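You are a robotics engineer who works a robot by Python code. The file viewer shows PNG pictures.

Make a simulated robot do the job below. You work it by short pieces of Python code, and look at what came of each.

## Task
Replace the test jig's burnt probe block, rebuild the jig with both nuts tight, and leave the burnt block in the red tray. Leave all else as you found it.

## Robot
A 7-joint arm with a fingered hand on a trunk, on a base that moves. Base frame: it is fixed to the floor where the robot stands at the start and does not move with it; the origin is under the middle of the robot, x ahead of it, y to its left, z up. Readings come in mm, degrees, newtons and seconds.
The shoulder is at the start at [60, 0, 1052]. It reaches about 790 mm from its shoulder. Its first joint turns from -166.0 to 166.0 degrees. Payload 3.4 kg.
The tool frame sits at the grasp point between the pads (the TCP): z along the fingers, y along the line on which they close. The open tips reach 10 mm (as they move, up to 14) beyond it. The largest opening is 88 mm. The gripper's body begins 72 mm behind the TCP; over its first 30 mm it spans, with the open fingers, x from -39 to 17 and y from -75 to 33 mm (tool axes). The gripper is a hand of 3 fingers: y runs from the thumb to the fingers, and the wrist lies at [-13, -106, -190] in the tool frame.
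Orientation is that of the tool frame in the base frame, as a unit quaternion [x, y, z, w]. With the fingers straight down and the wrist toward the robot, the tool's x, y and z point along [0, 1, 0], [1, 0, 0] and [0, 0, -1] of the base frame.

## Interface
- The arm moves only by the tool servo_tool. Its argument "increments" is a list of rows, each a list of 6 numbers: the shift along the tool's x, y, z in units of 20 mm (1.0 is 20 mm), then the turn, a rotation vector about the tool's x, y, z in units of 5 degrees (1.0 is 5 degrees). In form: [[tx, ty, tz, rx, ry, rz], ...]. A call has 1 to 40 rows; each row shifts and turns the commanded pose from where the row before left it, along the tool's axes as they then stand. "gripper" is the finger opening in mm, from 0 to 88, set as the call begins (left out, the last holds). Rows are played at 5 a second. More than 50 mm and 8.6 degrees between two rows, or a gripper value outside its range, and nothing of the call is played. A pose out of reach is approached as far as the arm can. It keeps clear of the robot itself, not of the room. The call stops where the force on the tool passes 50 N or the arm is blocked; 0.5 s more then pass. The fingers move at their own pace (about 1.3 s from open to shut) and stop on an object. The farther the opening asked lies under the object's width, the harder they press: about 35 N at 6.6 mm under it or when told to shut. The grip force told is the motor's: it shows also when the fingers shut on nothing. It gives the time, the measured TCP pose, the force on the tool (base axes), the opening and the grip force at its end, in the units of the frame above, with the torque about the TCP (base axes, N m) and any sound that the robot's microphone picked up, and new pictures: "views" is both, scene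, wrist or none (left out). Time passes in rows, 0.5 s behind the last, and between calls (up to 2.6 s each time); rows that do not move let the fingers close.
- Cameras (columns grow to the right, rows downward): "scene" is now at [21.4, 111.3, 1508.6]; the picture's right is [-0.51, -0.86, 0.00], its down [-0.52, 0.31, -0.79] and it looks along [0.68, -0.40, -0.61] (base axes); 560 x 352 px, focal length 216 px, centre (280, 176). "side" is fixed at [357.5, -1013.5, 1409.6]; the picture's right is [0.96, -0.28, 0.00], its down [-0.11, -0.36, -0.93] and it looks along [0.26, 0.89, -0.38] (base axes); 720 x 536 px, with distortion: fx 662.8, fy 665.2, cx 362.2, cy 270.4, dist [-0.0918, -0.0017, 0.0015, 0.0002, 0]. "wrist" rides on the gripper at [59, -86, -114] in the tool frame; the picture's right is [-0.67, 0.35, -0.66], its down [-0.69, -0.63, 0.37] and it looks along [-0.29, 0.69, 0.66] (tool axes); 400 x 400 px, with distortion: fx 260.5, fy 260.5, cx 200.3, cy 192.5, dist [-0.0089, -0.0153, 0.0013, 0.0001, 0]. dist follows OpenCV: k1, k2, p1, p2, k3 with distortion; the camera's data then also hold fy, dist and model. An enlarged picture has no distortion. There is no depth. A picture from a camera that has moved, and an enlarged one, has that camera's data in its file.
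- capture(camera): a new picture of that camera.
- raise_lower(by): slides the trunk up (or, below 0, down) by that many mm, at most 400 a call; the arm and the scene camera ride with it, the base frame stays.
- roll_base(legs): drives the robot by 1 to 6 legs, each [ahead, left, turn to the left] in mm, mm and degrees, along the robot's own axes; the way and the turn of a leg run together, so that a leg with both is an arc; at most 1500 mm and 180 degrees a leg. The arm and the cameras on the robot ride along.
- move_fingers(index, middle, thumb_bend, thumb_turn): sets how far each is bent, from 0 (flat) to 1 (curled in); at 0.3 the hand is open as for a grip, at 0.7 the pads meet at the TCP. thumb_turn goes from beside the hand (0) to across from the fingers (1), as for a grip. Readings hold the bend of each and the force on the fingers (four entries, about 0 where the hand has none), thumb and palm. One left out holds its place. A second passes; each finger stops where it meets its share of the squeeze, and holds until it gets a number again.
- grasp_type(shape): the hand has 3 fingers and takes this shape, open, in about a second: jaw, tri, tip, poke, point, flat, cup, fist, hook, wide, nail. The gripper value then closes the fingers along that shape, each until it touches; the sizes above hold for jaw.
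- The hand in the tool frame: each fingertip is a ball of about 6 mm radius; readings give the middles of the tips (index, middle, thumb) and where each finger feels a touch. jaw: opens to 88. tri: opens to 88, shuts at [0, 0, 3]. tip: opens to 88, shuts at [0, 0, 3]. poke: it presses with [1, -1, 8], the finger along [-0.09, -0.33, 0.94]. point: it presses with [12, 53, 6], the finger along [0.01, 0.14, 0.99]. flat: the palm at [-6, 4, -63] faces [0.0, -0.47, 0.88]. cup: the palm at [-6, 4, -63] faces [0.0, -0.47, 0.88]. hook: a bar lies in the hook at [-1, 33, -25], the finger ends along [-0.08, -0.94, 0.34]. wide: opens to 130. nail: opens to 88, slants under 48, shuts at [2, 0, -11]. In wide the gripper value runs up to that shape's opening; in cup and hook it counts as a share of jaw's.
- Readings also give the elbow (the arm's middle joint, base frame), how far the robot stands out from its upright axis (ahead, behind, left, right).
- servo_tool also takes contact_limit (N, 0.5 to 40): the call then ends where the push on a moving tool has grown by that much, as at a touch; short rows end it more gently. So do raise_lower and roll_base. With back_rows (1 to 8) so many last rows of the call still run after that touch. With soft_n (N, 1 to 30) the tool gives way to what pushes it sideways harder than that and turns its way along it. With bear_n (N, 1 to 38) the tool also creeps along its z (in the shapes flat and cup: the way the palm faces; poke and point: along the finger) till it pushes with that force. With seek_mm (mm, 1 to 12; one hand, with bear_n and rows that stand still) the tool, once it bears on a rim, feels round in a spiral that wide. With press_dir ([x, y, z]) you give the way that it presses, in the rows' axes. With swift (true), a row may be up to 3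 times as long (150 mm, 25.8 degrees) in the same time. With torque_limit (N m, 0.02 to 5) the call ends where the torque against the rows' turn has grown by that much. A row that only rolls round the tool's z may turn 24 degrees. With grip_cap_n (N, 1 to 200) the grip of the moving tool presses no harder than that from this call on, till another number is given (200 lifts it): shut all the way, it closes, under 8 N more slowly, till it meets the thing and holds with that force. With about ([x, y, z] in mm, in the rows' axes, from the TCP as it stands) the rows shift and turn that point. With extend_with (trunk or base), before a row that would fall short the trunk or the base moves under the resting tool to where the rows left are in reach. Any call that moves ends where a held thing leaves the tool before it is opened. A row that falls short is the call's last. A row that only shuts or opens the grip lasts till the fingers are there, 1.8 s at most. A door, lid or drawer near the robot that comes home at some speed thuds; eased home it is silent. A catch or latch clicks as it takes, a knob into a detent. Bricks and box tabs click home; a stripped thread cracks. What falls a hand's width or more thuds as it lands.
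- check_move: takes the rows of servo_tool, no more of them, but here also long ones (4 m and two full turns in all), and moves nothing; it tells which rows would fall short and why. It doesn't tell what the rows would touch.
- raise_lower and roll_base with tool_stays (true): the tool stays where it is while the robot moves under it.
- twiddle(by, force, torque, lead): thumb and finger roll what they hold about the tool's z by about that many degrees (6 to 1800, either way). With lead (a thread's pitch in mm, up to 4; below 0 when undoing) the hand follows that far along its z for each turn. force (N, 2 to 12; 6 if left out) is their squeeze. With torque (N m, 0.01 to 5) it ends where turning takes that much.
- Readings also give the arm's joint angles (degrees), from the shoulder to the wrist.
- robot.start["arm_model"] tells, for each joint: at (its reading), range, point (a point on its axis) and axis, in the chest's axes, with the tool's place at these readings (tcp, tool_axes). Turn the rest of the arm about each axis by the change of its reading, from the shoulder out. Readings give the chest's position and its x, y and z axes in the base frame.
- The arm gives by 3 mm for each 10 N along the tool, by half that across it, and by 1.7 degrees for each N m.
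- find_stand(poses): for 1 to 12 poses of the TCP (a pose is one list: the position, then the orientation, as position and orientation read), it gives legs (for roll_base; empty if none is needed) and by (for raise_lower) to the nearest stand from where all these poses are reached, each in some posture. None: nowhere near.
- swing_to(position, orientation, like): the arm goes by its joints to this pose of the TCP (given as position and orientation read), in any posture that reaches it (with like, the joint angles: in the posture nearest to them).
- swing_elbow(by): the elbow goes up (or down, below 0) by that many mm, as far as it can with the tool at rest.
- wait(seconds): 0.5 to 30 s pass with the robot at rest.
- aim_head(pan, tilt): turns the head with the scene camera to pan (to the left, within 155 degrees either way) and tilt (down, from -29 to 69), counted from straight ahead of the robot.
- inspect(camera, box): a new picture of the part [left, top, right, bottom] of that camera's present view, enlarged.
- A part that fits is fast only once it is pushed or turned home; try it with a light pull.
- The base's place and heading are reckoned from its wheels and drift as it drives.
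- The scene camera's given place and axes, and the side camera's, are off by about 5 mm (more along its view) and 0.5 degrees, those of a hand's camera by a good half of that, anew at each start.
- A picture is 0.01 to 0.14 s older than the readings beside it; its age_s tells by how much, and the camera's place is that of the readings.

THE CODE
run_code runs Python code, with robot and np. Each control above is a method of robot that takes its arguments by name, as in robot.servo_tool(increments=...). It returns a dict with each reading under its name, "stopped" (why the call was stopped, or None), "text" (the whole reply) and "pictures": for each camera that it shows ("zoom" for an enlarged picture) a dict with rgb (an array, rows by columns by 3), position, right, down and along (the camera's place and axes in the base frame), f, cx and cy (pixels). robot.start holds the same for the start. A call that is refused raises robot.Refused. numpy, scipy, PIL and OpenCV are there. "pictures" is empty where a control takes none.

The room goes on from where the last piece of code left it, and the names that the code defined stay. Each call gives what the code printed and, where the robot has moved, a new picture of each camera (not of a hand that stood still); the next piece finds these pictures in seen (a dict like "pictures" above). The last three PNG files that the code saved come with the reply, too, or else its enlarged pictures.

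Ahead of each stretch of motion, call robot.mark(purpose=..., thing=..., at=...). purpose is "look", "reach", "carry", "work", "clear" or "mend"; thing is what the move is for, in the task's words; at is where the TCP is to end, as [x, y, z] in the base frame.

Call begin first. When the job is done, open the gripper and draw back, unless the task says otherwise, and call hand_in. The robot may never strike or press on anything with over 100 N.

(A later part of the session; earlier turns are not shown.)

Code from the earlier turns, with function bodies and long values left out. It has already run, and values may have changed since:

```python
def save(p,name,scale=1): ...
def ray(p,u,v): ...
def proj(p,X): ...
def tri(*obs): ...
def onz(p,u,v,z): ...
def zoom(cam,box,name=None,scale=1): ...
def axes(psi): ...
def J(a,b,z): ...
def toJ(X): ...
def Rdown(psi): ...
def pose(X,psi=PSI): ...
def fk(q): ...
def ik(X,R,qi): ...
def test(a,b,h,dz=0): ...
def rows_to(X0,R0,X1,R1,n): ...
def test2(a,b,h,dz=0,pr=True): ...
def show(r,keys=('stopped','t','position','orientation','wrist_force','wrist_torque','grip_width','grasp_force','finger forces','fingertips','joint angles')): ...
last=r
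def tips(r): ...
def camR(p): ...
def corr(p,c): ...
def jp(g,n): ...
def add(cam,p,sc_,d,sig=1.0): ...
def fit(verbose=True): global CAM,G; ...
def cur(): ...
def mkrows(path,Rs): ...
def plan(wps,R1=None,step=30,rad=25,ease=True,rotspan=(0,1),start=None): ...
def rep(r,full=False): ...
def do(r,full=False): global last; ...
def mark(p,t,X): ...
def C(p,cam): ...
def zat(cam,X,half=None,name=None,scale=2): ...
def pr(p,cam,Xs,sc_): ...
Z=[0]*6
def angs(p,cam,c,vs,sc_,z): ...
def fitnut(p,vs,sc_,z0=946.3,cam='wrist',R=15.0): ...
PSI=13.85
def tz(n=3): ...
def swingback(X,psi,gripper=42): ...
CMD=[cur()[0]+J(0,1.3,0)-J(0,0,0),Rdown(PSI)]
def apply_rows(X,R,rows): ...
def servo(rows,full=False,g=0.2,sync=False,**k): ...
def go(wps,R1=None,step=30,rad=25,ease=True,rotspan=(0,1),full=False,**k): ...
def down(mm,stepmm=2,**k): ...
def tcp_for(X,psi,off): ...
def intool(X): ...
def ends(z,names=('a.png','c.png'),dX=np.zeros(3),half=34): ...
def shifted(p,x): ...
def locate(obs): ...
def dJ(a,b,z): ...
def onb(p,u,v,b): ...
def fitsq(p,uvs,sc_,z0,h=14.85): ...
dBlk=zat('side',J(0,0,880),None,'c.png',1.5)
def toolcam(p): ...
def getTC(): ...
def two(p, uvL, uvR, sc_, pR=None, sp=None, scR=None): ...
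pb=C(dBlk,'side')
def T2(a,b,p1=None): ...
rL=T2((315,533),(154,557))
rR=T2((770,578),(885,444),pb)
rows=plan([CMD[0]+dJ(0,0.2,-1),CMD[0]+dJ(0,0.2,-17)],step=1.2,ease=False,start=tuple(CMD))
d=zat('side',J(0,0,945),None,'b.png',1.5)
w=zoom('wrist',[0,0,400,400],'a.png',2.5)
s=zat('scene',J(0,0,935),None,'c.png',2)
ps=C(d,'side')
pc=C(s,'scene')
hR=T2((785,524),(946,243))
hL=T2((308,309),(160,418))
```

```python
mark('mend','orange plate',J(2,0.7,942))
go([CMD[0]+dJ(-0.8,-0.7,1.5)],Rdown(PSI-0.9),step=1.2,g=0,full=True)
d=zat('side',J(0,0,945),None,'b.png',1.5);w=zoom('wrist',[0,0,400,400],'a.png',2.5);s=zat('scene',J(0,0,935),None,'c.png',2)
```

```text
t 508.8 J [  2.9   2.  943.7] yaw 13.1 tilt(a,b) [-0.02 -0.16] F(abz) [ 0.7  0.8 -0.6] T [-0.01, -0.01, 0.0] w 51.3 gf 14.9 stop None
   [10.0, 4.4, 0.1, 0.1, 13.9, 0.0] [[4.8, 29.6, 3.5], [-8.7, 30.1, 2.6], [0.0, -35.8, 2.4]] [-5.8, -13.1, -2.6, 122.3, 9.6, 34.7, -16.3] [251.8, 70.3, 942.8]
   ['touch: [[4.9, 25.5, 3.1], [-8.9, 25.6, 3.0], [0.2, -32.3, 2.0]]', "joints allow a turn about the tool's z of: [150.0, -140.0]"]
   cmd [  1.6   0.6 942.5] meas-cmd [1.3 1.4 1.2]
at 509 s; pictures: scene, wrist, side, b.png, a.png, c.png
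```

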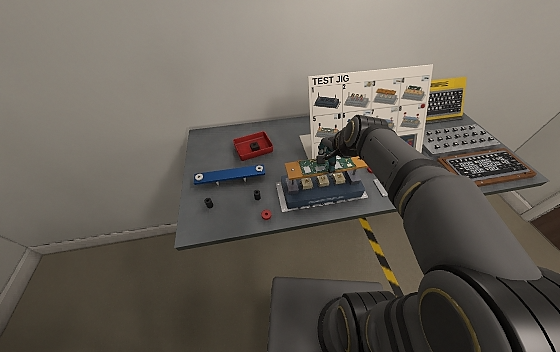

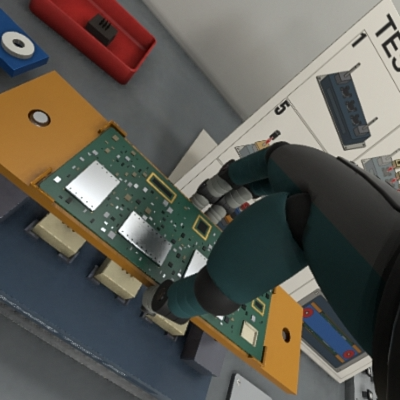

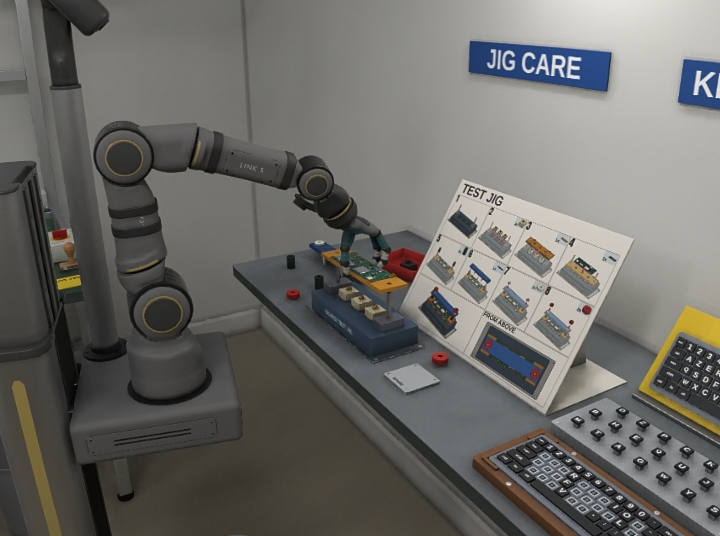

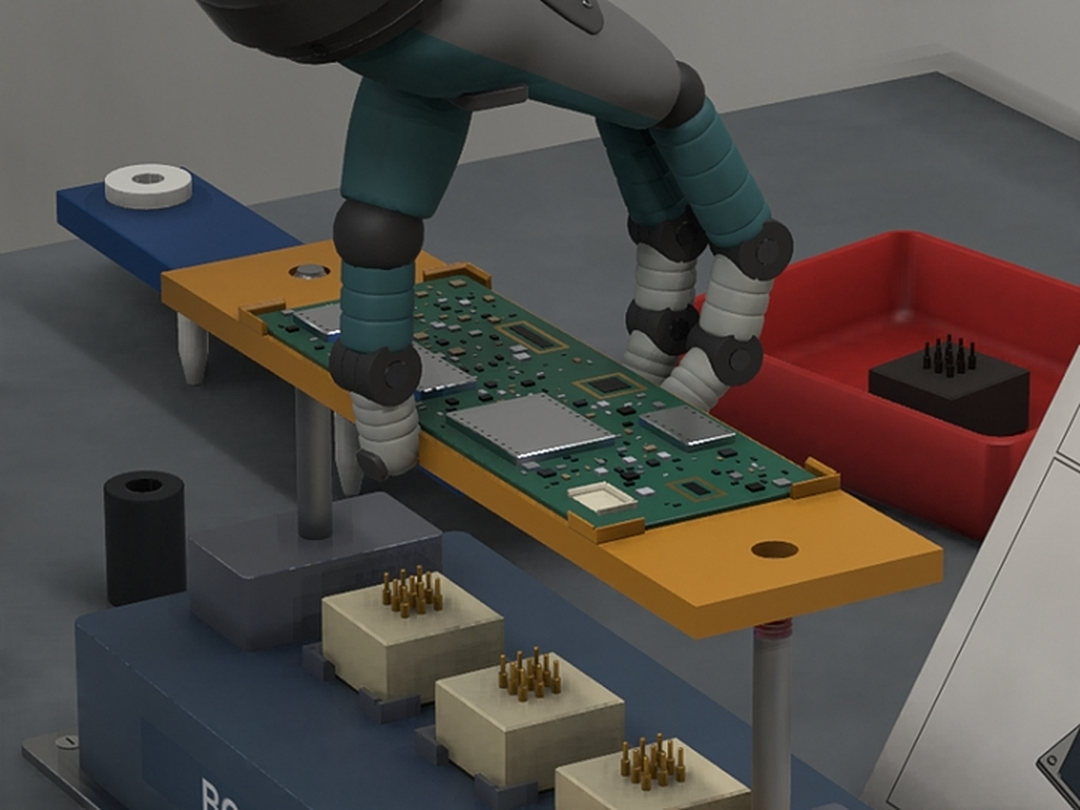

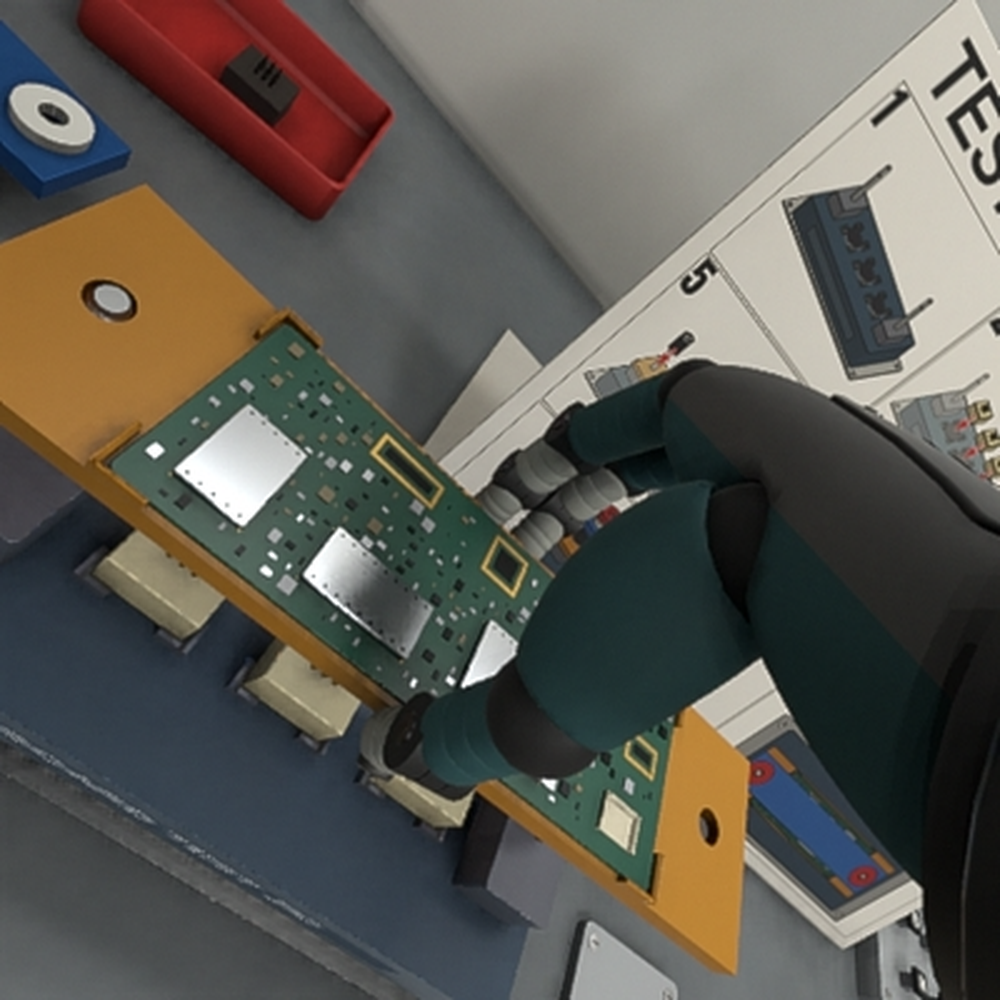

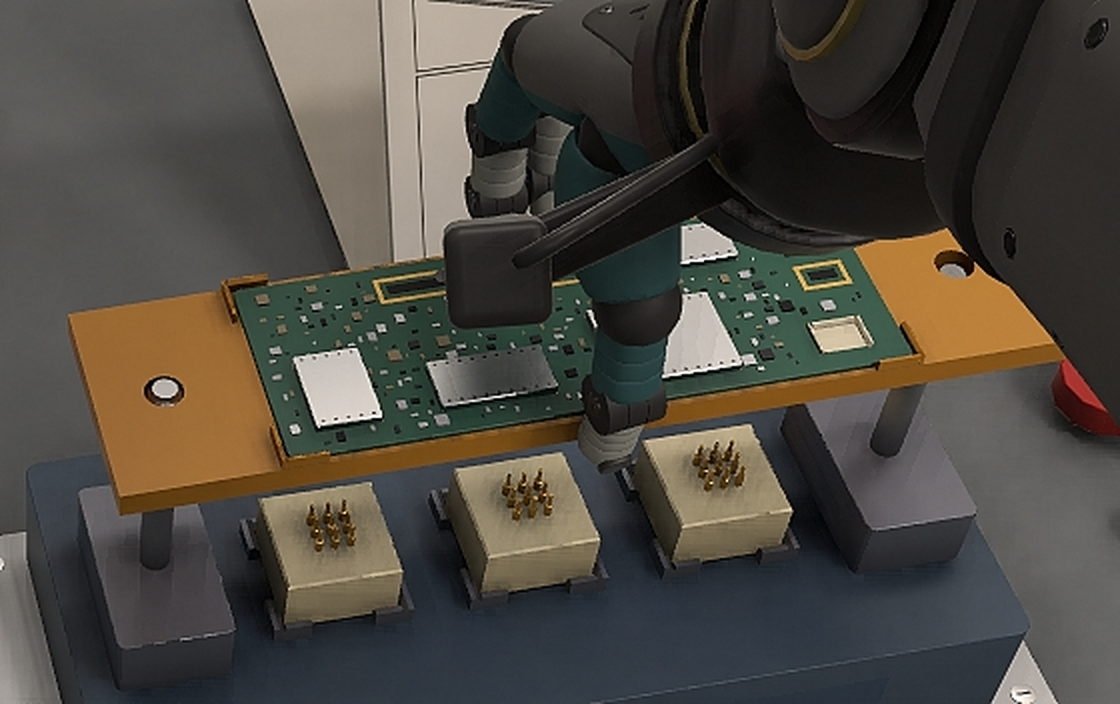

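```python
mark('carry','orange plate',J(2,0.7,883))
down(50,3,contact_limit=5,g=0,full=True)
if not last['stopped']: down(14,1.2,contact_limit=3.5,g=0,full=True)
d=zat('side',J(0,0,895),None,'b.png',1.5);w=zoom('wrist',[0,0,400,400],'a.png',2.5)
```

```text
t 512.8 J [  2.5  -0.8 893.8] yaw 13.2 tilt(a,b) [-0.02 -0.16] F(abz) [ 0.2  1.5 -1.1] T [0.01, 0.01, 0.03] w 52.6 gf 14.9 stop None
   [9.2, 4.8, 0.0, 0.1, 14.2, 0.1] [[4.0, 29.2, 2.7], [-8.7, 30.1, 2.6], [-0.4, -36.2, 2.9]] [-7.2, -9.4, -4.4, 128.5, 13.4, 25.1, -21.0] [251.8, 70.4, 942.8]
   ['touch: [[3.6, 25.4, 3.7], [-9.1, 25.7, 3.2], [0.8, -31.8, 2.3]]', "joints allow a turn about the tool's z of: [0.0, -190.0]"]
   cmd [  1.6   0.6 892.5] meas-cmd [ 0.9 -1.4  1.3]
t 515.5 J [  3.4   0.8 884. ] yaw 13.1 tilt(a,b) [-0.02 -0.16] F(abz) [ 0.1  1.1 -0.8] T [-0.01, -0.03, 0.01] w 51.9 gf 15.2 stop stopped in row 11: the force on the tool changed by as much as was asked; the commanded pose now lies on the row's line, as far along as the tool got
   [8.9, 5.1, 0.0, 0.0, 14.1, 0.1] [[4.0, 29.2, 2.7], [-8.7, 30.1, 2.6], [-0.4, -36.2, 2.9]] [-7.4, -8.7, -4.4, 129.5, 14.0, 23.3, -21.5] [251.8, 70.3, 942.7]
   ['touch: [[4.2, 25.9, 3.4], [-9.0, 26.2, 2.9], [0.1, -32.6, 3.0]]', "joints allow a turn about the tool's z of: [0.0, 0.0]", "stopped in row 11: the force on the tool changed by as much as was asked; the commanded pose now lies on the row's line, as far along as the tool got"]
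   cmd [  1.6   0.6 884. ] meas-cmd [1.8 0.2 0. ]
at 516 s; pictures: scene, wrist, side, b.png, a.png
```

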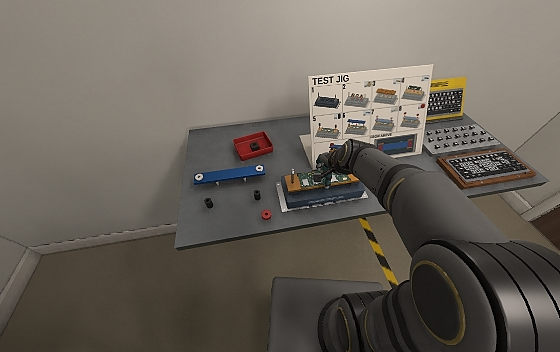

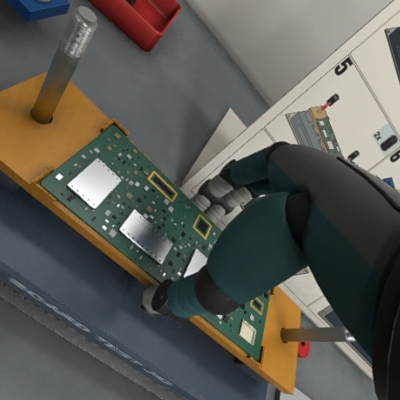

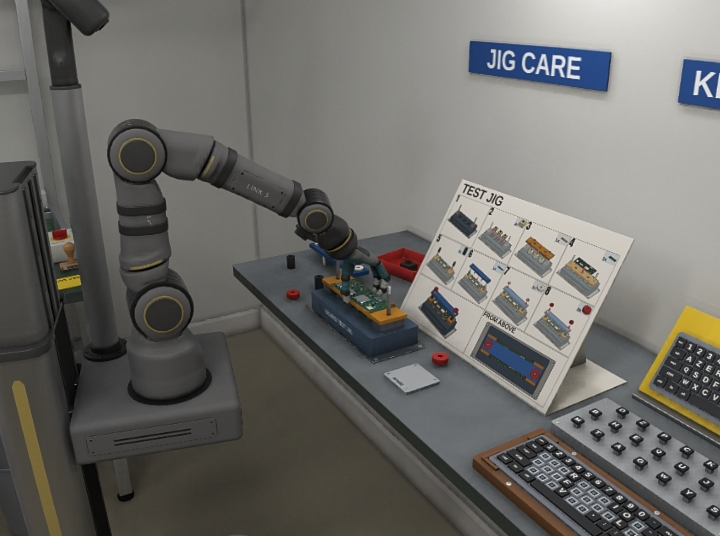

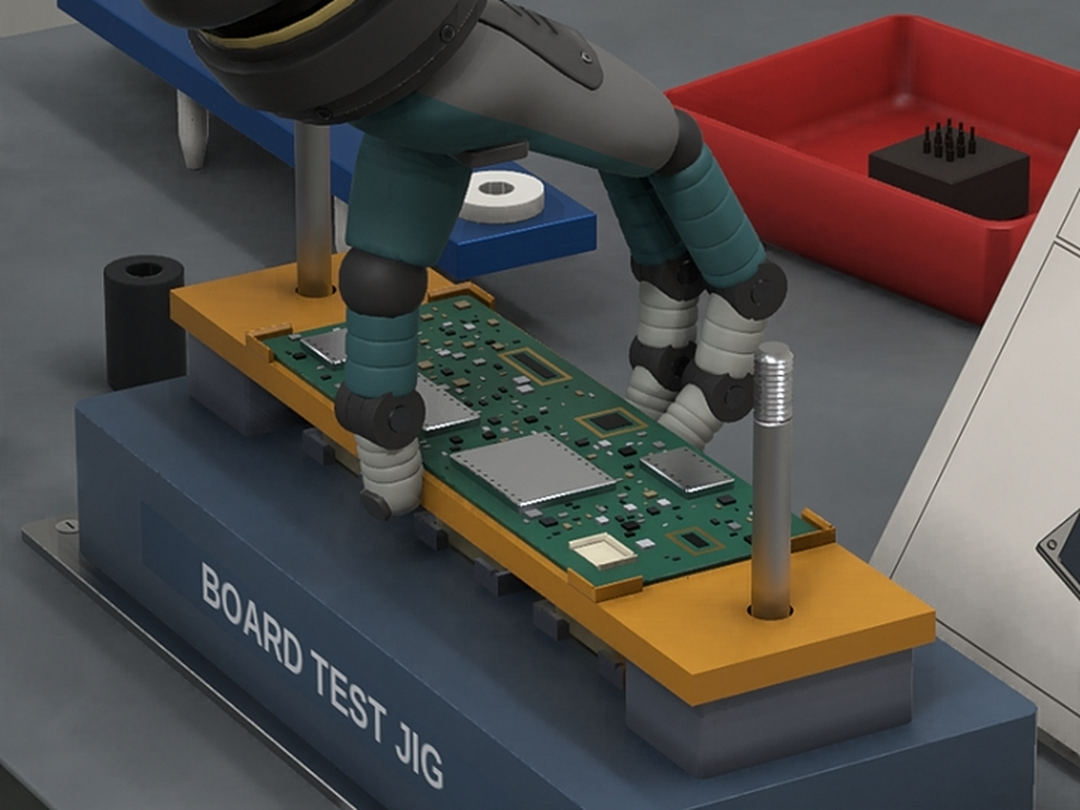

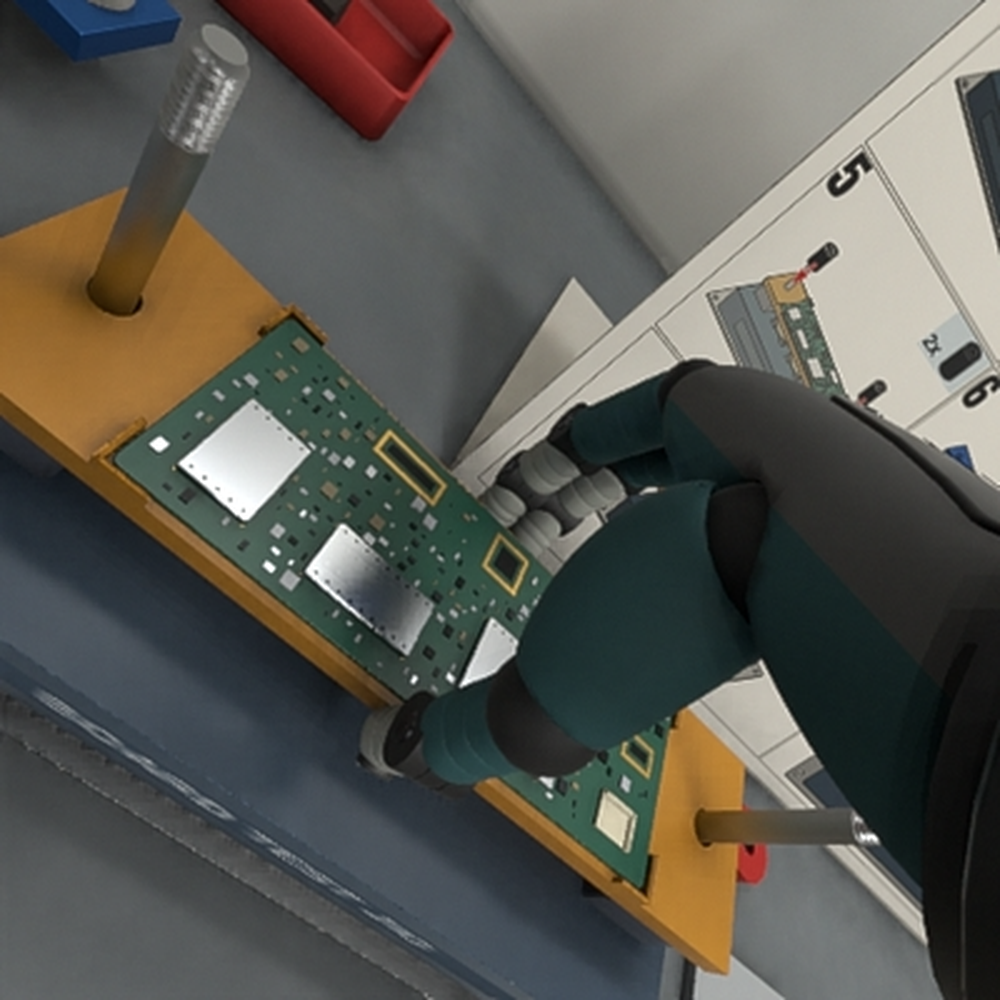

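```python
mark('clear','orange plate',J(1.6,0.6,930))
servo([Z,Z,Z],gripper=70)
mark('reach','right spacer',J(10.3,208.3,843.6))
go([J(1.6,0.6,910)],step=25,g=0.05)
dPl=zat('side',J(0,0,895),None,'c.png',1.5)
go([J(1.6,5,950),J(2,45,978),J(9,170,978),J(10.3,208.3,930),J(10.3,208.3,866)],rad=30,step=38,full=True,gripper=38,g=0.05)
d=zat('side',J(10,208,850),None,'b.png',1.5);w=zat('wrist',J(10,207,850),60,'a.png',2.5)
```

```text
t 517.2 J [  3.3   0.9 883.8] yaw 13.1 tilt(a,b) [-0.02 -0.16] F(abz) [-0.5 -0.1 -0.8] T [-0.01, -0.01, 0.02] w 70.5 gf 0.0 stop None
   ['mean force: [-0.09, 0.03, 0.13]', "joints allow a turn about the tool's z of: [0.0, 0.0]"]
   cmd [  1.6   0.6 884. ] meas-cmd [ 1.7  0.3 -0.2]
t 518.1 J [  2.7   2.  911.4] yaw 13.5 tilt(a,b) [ 0.07 -0.09] F(abz) [ 0.3 -0.5  0.1] T [0.01, 0.01, 0.01] w 70.4 gf 0.1 stop None
   ["joints allow a turn about the tool's z of: [0.0, -170.0]"]
   cmd [  1.7   0.7 910.1] meas-cmd [1.  1.3 1.3]
t 521.2 J [ 11.7 209.  864.4] yaw 13.6 tilt(a,b) [-0.02 -0.16] F(abz) [-0.9 -1.5 -0.7] T [-0.02, 0.0, -0.01] w 37.8 gf 0.1 stop None
   [0.0, 0.1, 0.1, 0.1, 0.0, 0.0] [[5.0, 25.4, 3.4], [-9.9, 24.5, 2.9], [0.1, -24.9, 2.3]] [-8.1, 2.9, 35.0, 121.6, -41.2, 28.8, 60.6] [251.8, 70.6, 942.8]
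   ["joints allow a turn about the tool's z of: [140.0, -10.0]"]
   cmd [ 10.4 208.3 865.9] meas-cmd [ 1.3  0.7 -1.5]
at 521 s; pictures: scene, wrist, side, c.png, b.png, a.png
```

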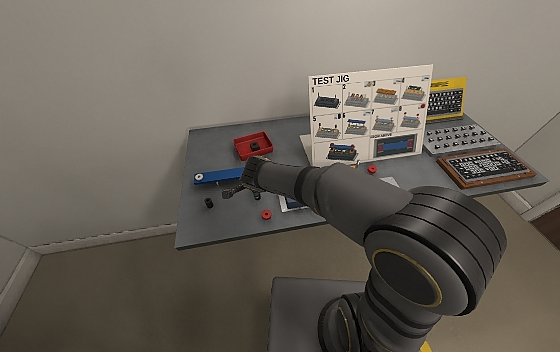

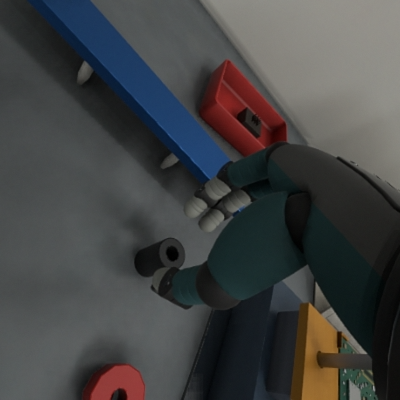

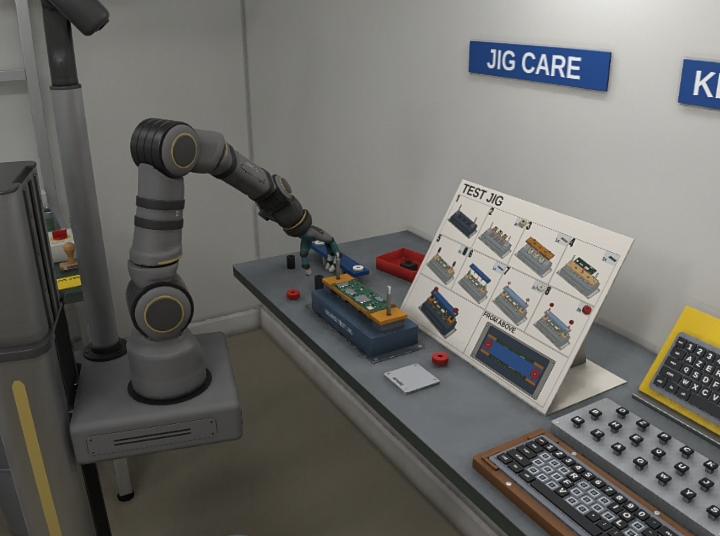

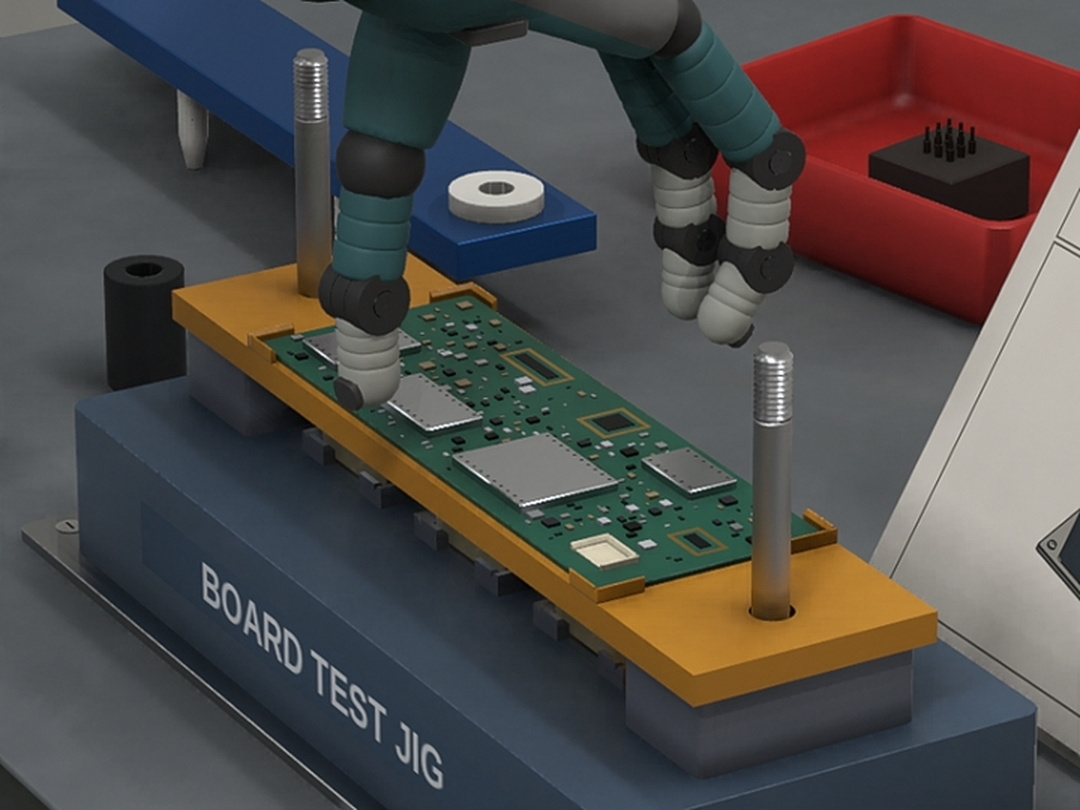

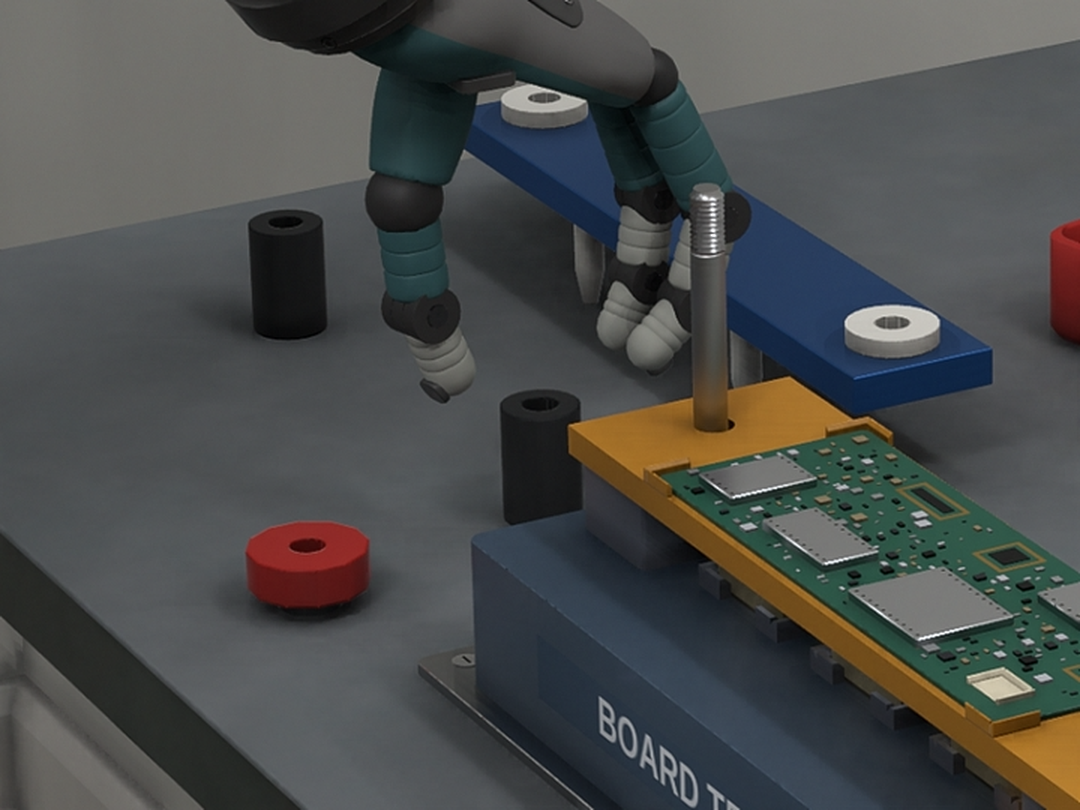

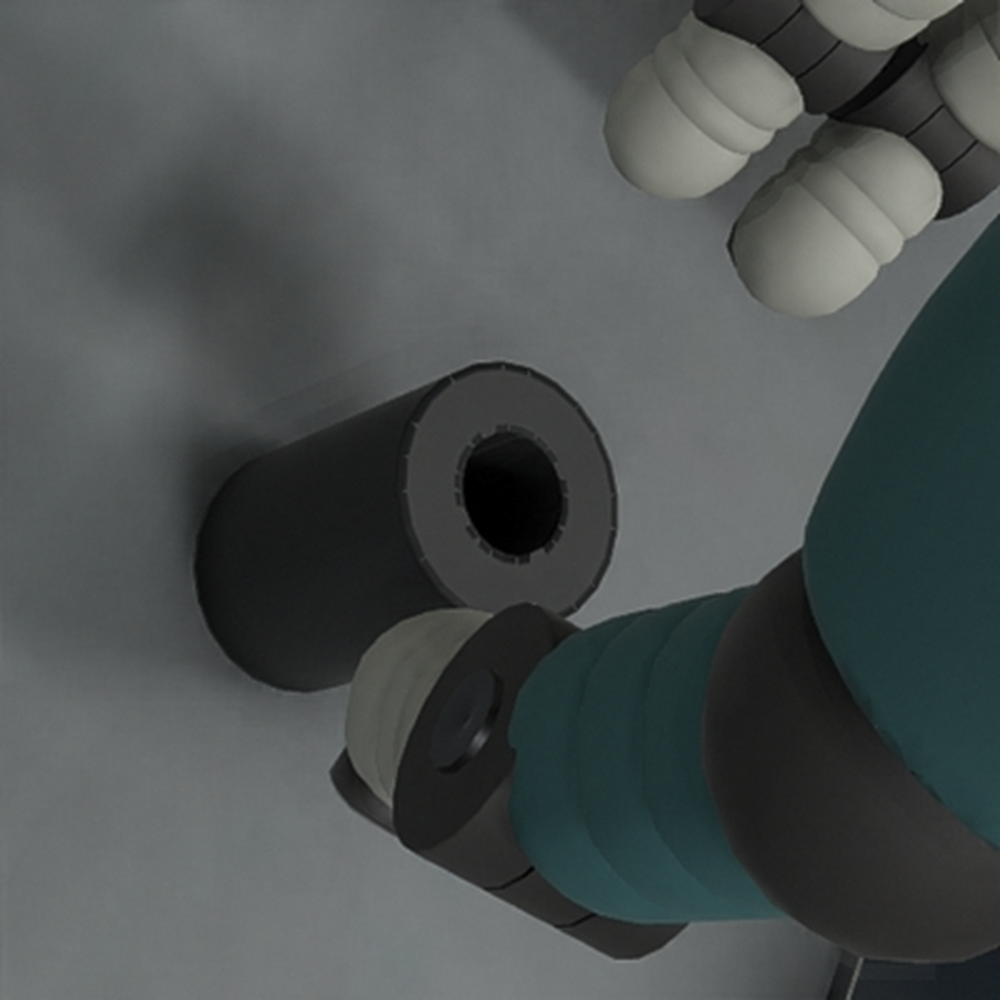

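```python
print(toJ(cur()[0]), toJ(CMD[0]))
print({k:last[k] for k in last if k not in ('pictures','text')})
import inspect as _i
```

```text
[ 11.7 209.  864.4] [ 10.4 208.3 865.9]
{'stopped': None, 't': 521.2, 'position': [650.4, 322.6, 864.4], 'orientation': [0.618, 0.786, -0.001, 0.001], 'wrist_force': [-0.5, -1.7, -0.7], 'wrist_torque': [-0.02, 0.0, -0.01], 'grip_width': 37.8, 'grasp_force': 0.1, 'shape': 'jaw', 'bend': [0.53, 0.52, 0.52, 1.0], 'finger forces': [0.0, 0.1, 0.1, 0.1, 0.0, 0.0], 'fingertips': [[5.0, 25.4, 3.4], [-9.9, 24.5, 2.9], [0.1, -24.9, 2.3]], 'joint angles': [-8.1, 2.9, 35.0, 121.6, -41.2, 28.8, 60.6], 'elbow': [349.6, 95.3, 1199.2], "joints allow a turn about the tool's z of": [140.0, -10.0], 'trunk travel left (down, up)': [-415.0, 175.0], 'robot x, y, heading': [254.2, 69.5, -0.2], 'stands out': [453.0, 269.0, 306.0, 268.0], 'chest position': [251.8, 70.6, 942.8], 'chest axes': [[1.0, -0.0029, 0.0005], [0.0029, 1.0, -0.0009], [-0.0005, 0.0009, 1.0]], 'head pan, tilt': [2.9, 50.1]}
at 521 s; pictures: none, as the robot has not moved
```

```python
X=J(10.0,207.2,843.8)
mark('reach','right spacer',X)
go([X],step=12)
servo([Z]*4,gripper=0,grip_cap_n=12)
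print(last['grip_width'],last['finger forces'],last['fingertips'],last['wrist_force'])
w=zat('wrist',J(10,206.4,850.3),name='a.png',scale=2.5)
```

```text
t 522.3 J [ 10.1 207.  842.9] yaw 13.6 tilt(a,b) [-0.11 -0.23] F(abz) [-0.6  0.6  0.5] T [0.05, -0.01, 0.01] w 37.8 gf 0.1 stop None
   ["joints allow a turn about the tool's z of: [160.0, -10.0]"]
   cmd [ 10.  207.2 843.6] meas-cmd [ 0.1 -0.2 -0.7]
t 524.6 J [ 10.2 206.8 843.1] yaw 13.6 tilt(a,b) [-0.11 -0.23] F(abz) [ 0.4  0.1 -0.2] T [-0.01, -0.01, 0.03] w 13.5 gf 7.8 stop None
   ['mean force: [-0.08, 0.09, -0.03]', 'touch: [[2.6, 6.0, 3.1], [-8.0, 6.4, 2.6], [-1.0, -11.3, 2.3]]', "joints allow a turn about the tool's z of: [160.0, -10.0]"]
   cmd [ 10.  207.2 843.6] meas-cmd [ 0.2 -0.4 -0.5]
13.5 [4.2, 3.4, 0.0, 0.0, 7.1, 0.1] [[4.6, 10.0, 2.9], [-8.3, 9.8, 2.8], [-0.6, -15.5, 2.1]] [0.4, 0.2, -0.2]
at 525 s; pictures: scene, wrist, side, a.png
```

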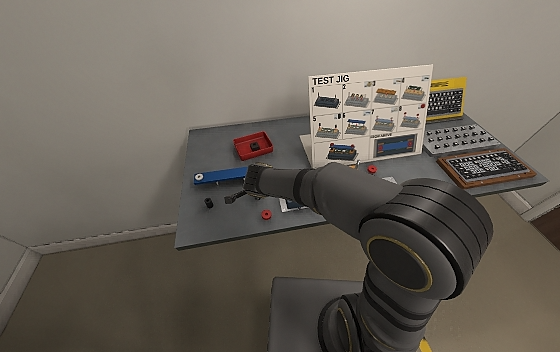

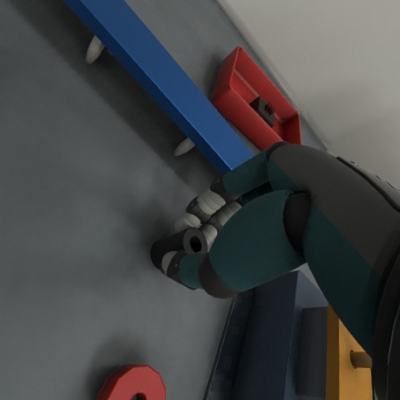

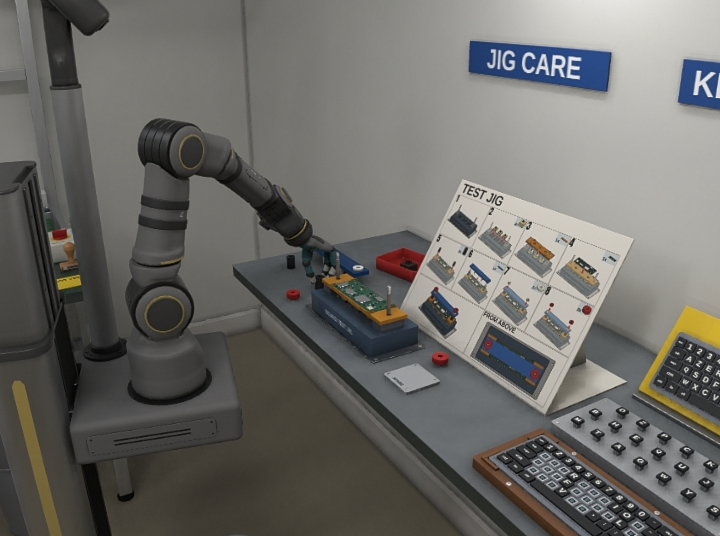

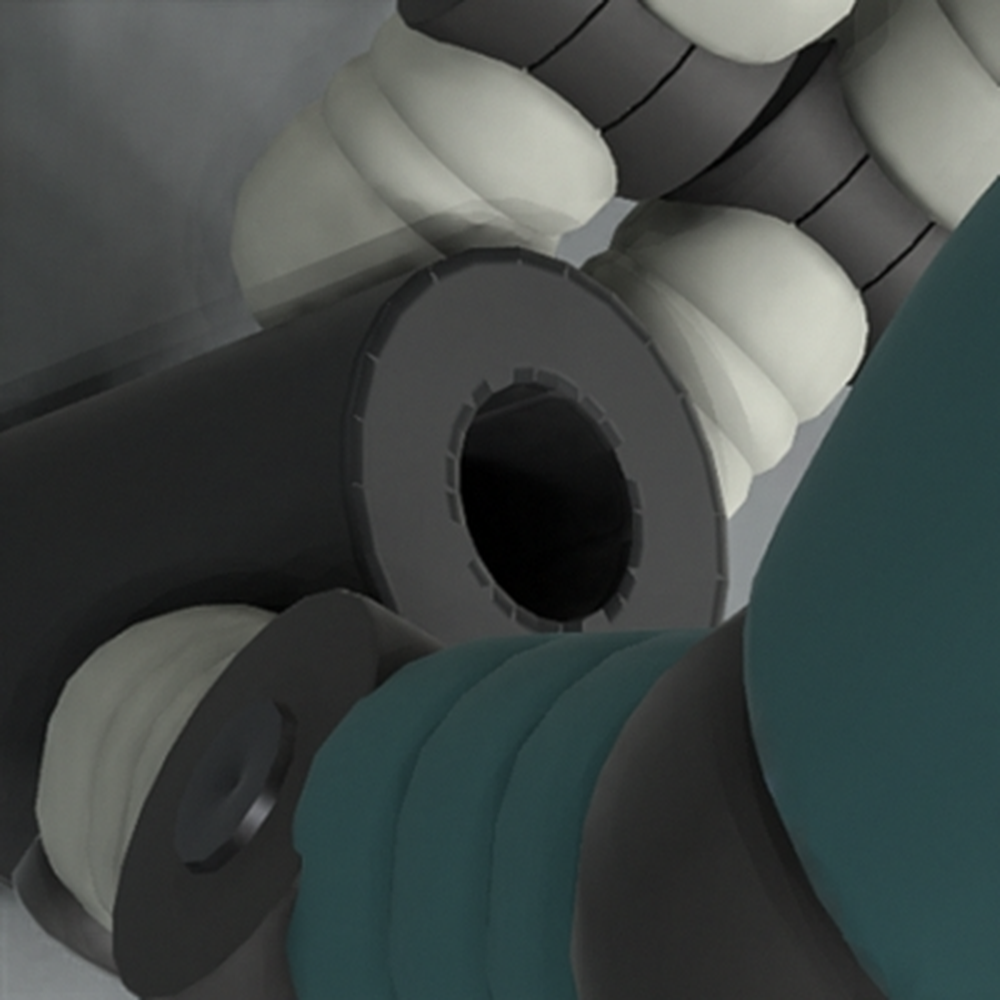

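```python
X=J(0.5,-95.6,973)
mark('carry','right spacer',X)
go([J(10,207,988),J(0.5,-95.6,988),X],step=30,rad=35)
print(last['grip_width'],last['finger forces'],last['fingertips'],last['wrist_force'])
w=zat('wrist',J(0,-98.1,955),half=45,name='a.png',scale=2.5)
d=zat('side',J(0,-98.1,955),name='b.png',scale=1.5)
s=zat('scene',J(0,-98.1,955),name='c.png',scale=2)
```

```text
t 529.6 J [  2.3 -95.3 974.3] yaw 13.6 tilt(a,b) [ 0.07 -0.09] F(abz) [-0.3 -0.3  0.2] T [-0.01, -0.03, 0.01] w 13.1 gf 8.6 stop None
   ['touch: [[3.9, 5.2, 2.4], [-9.0, 6.3, 2.0], [-1.3, -11.5, 2.2]]', "joints allow a turn about the tool's z of: [150.0, -110.0]"]
   cmd [  0.9 -95.5 973.3] meas-cmd [1.4 0.2 1. ]
13.1 [3.2, 4.3, 0.1, 0.0, 7.4, 0.0] [[5.6, 8.6, 3.7], [-10.2, 9.4, 2.6], [0.4, -14.9, 1.9]] [-0.2, -0.4, 0.2]
at 530 s; pictures: scene, wrist, side, a.png, b.png, c.png
```

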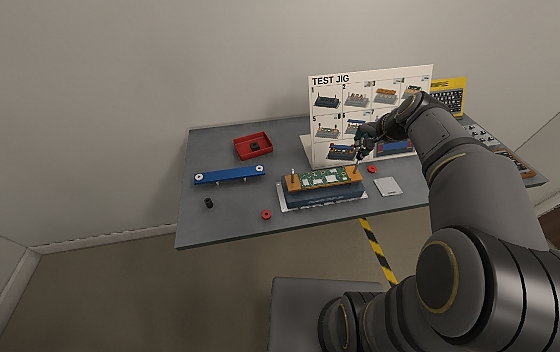

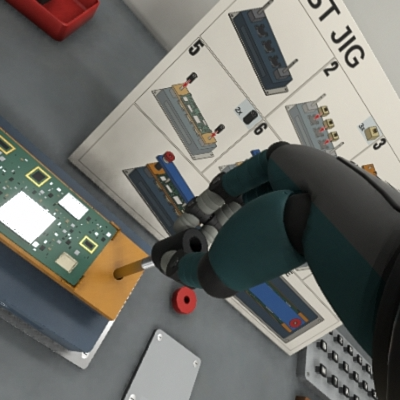

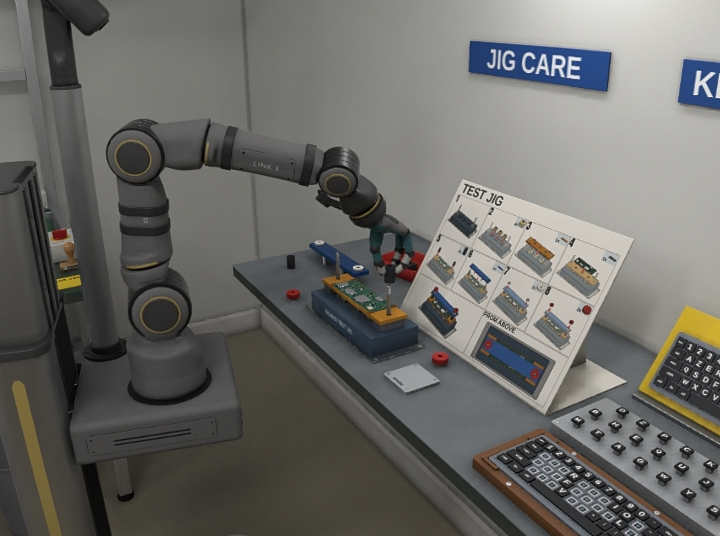

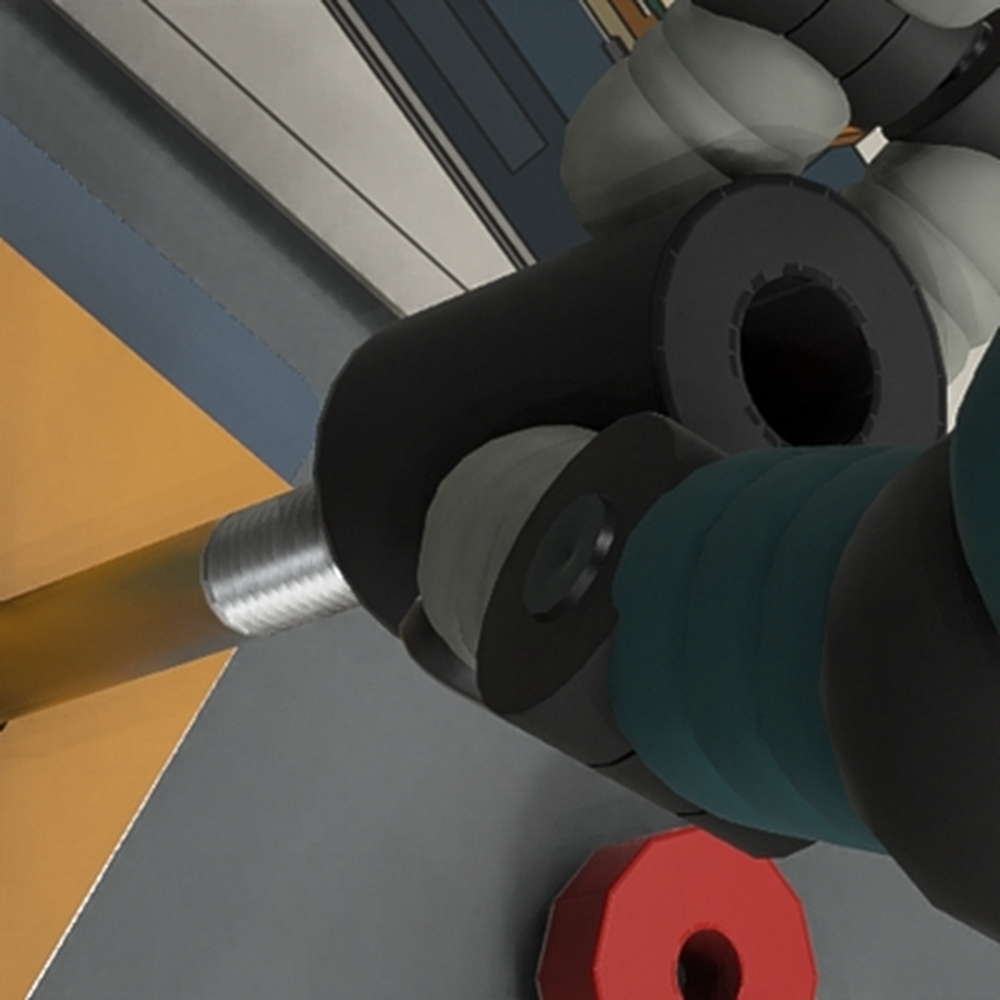

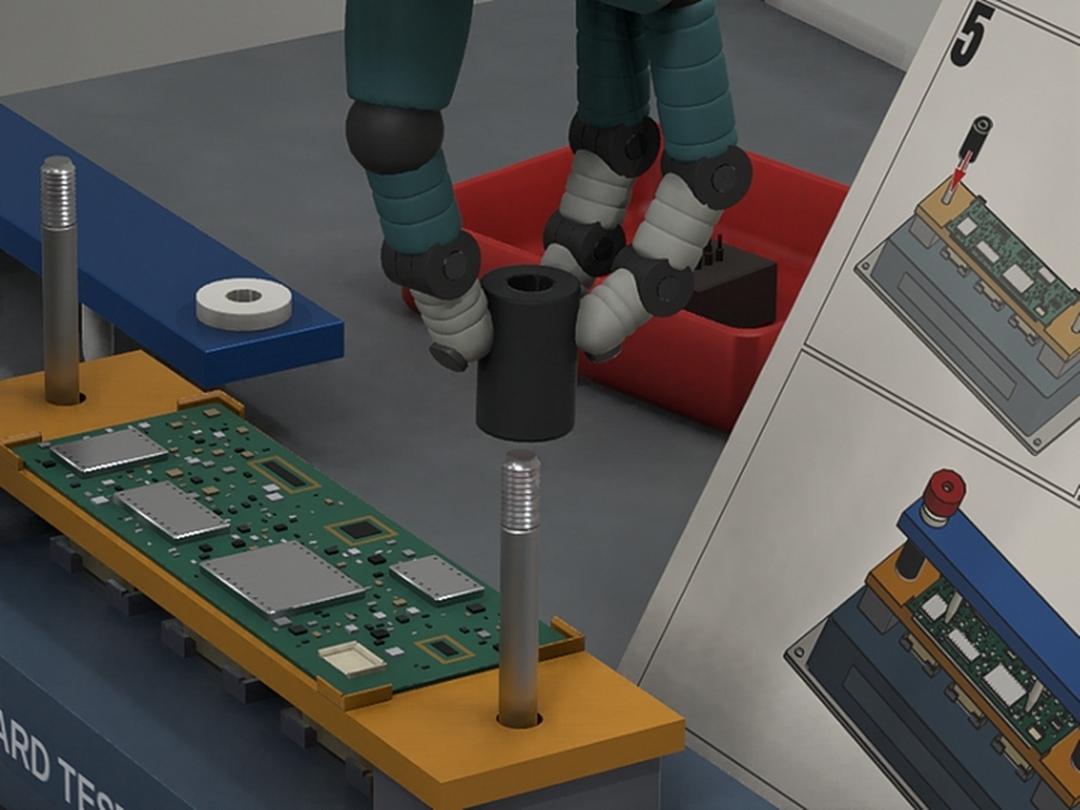

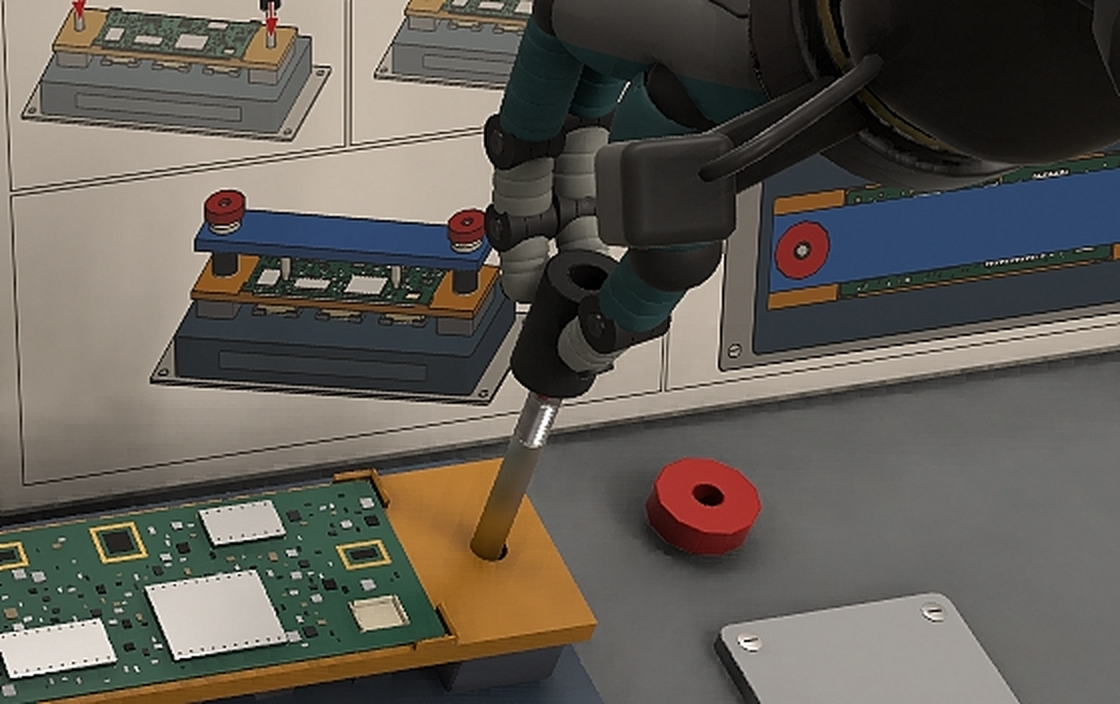

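```python
X=J(-0.4,-97.3,909)
mark('carry','right spacer',X)
go([J(-0.4,-97.3,971),J(-0.4,-97.3,960)],step=3,rad=1,ease=False,contact_limit=2.5)
print(last['grip_width'],last['finger forces'],last['fingertips'],last['wrist_force'])
w=zat('wrist',J(0,-98.1,945),half=45,name='a.png',scale=2.5)
d=zat('side',J(0,-98.1,945),name='b.png',scale=1.5)
s=zat('scene',J(0,-98.1,945),name='c.png',scale=2)
```

```text
t 531.1 J [  0.4 -96.2 967.2] yaw 13.6 tilt(a,b) [-0.02 -0.16] F(abz) [ 0.5 -0.4  0.9] T [-0.02, -0.01, -0.02] w 13.3 gf 10.3 stop stopped in row 5: the force on the tool changed by as much as was asked; the commanded pose now lies on the row's line, as far along as the tool got
   ['touch: [[2.6, 4.7, 3.2], [-8.9, 6.8, 2.5], [-1.5, -10.6, 2.3]]', "joints allow a turn about the tool's z of: [150.0, -110.0]", "stopped in row 5: the force on the tool changed by as much as was asked; the commanded pose now lies on the row's line, as far along as the tool got"]
   cmd [  0.3 -96.3 967.2] meas-cmd [0.1 0.1 0. ]
13.3 [4.3, 5.6, 0.0, 0.1, 9.0, 0.1] [[4.7, 9.2, 2.5], [-9.1, 9.7, 1.7], [0.2, -15.0, 2.4]] [0.6, -0.3, 0.9]
at 531 s; pictures: scene, wrist, side, a.png, b.png, c.png
```

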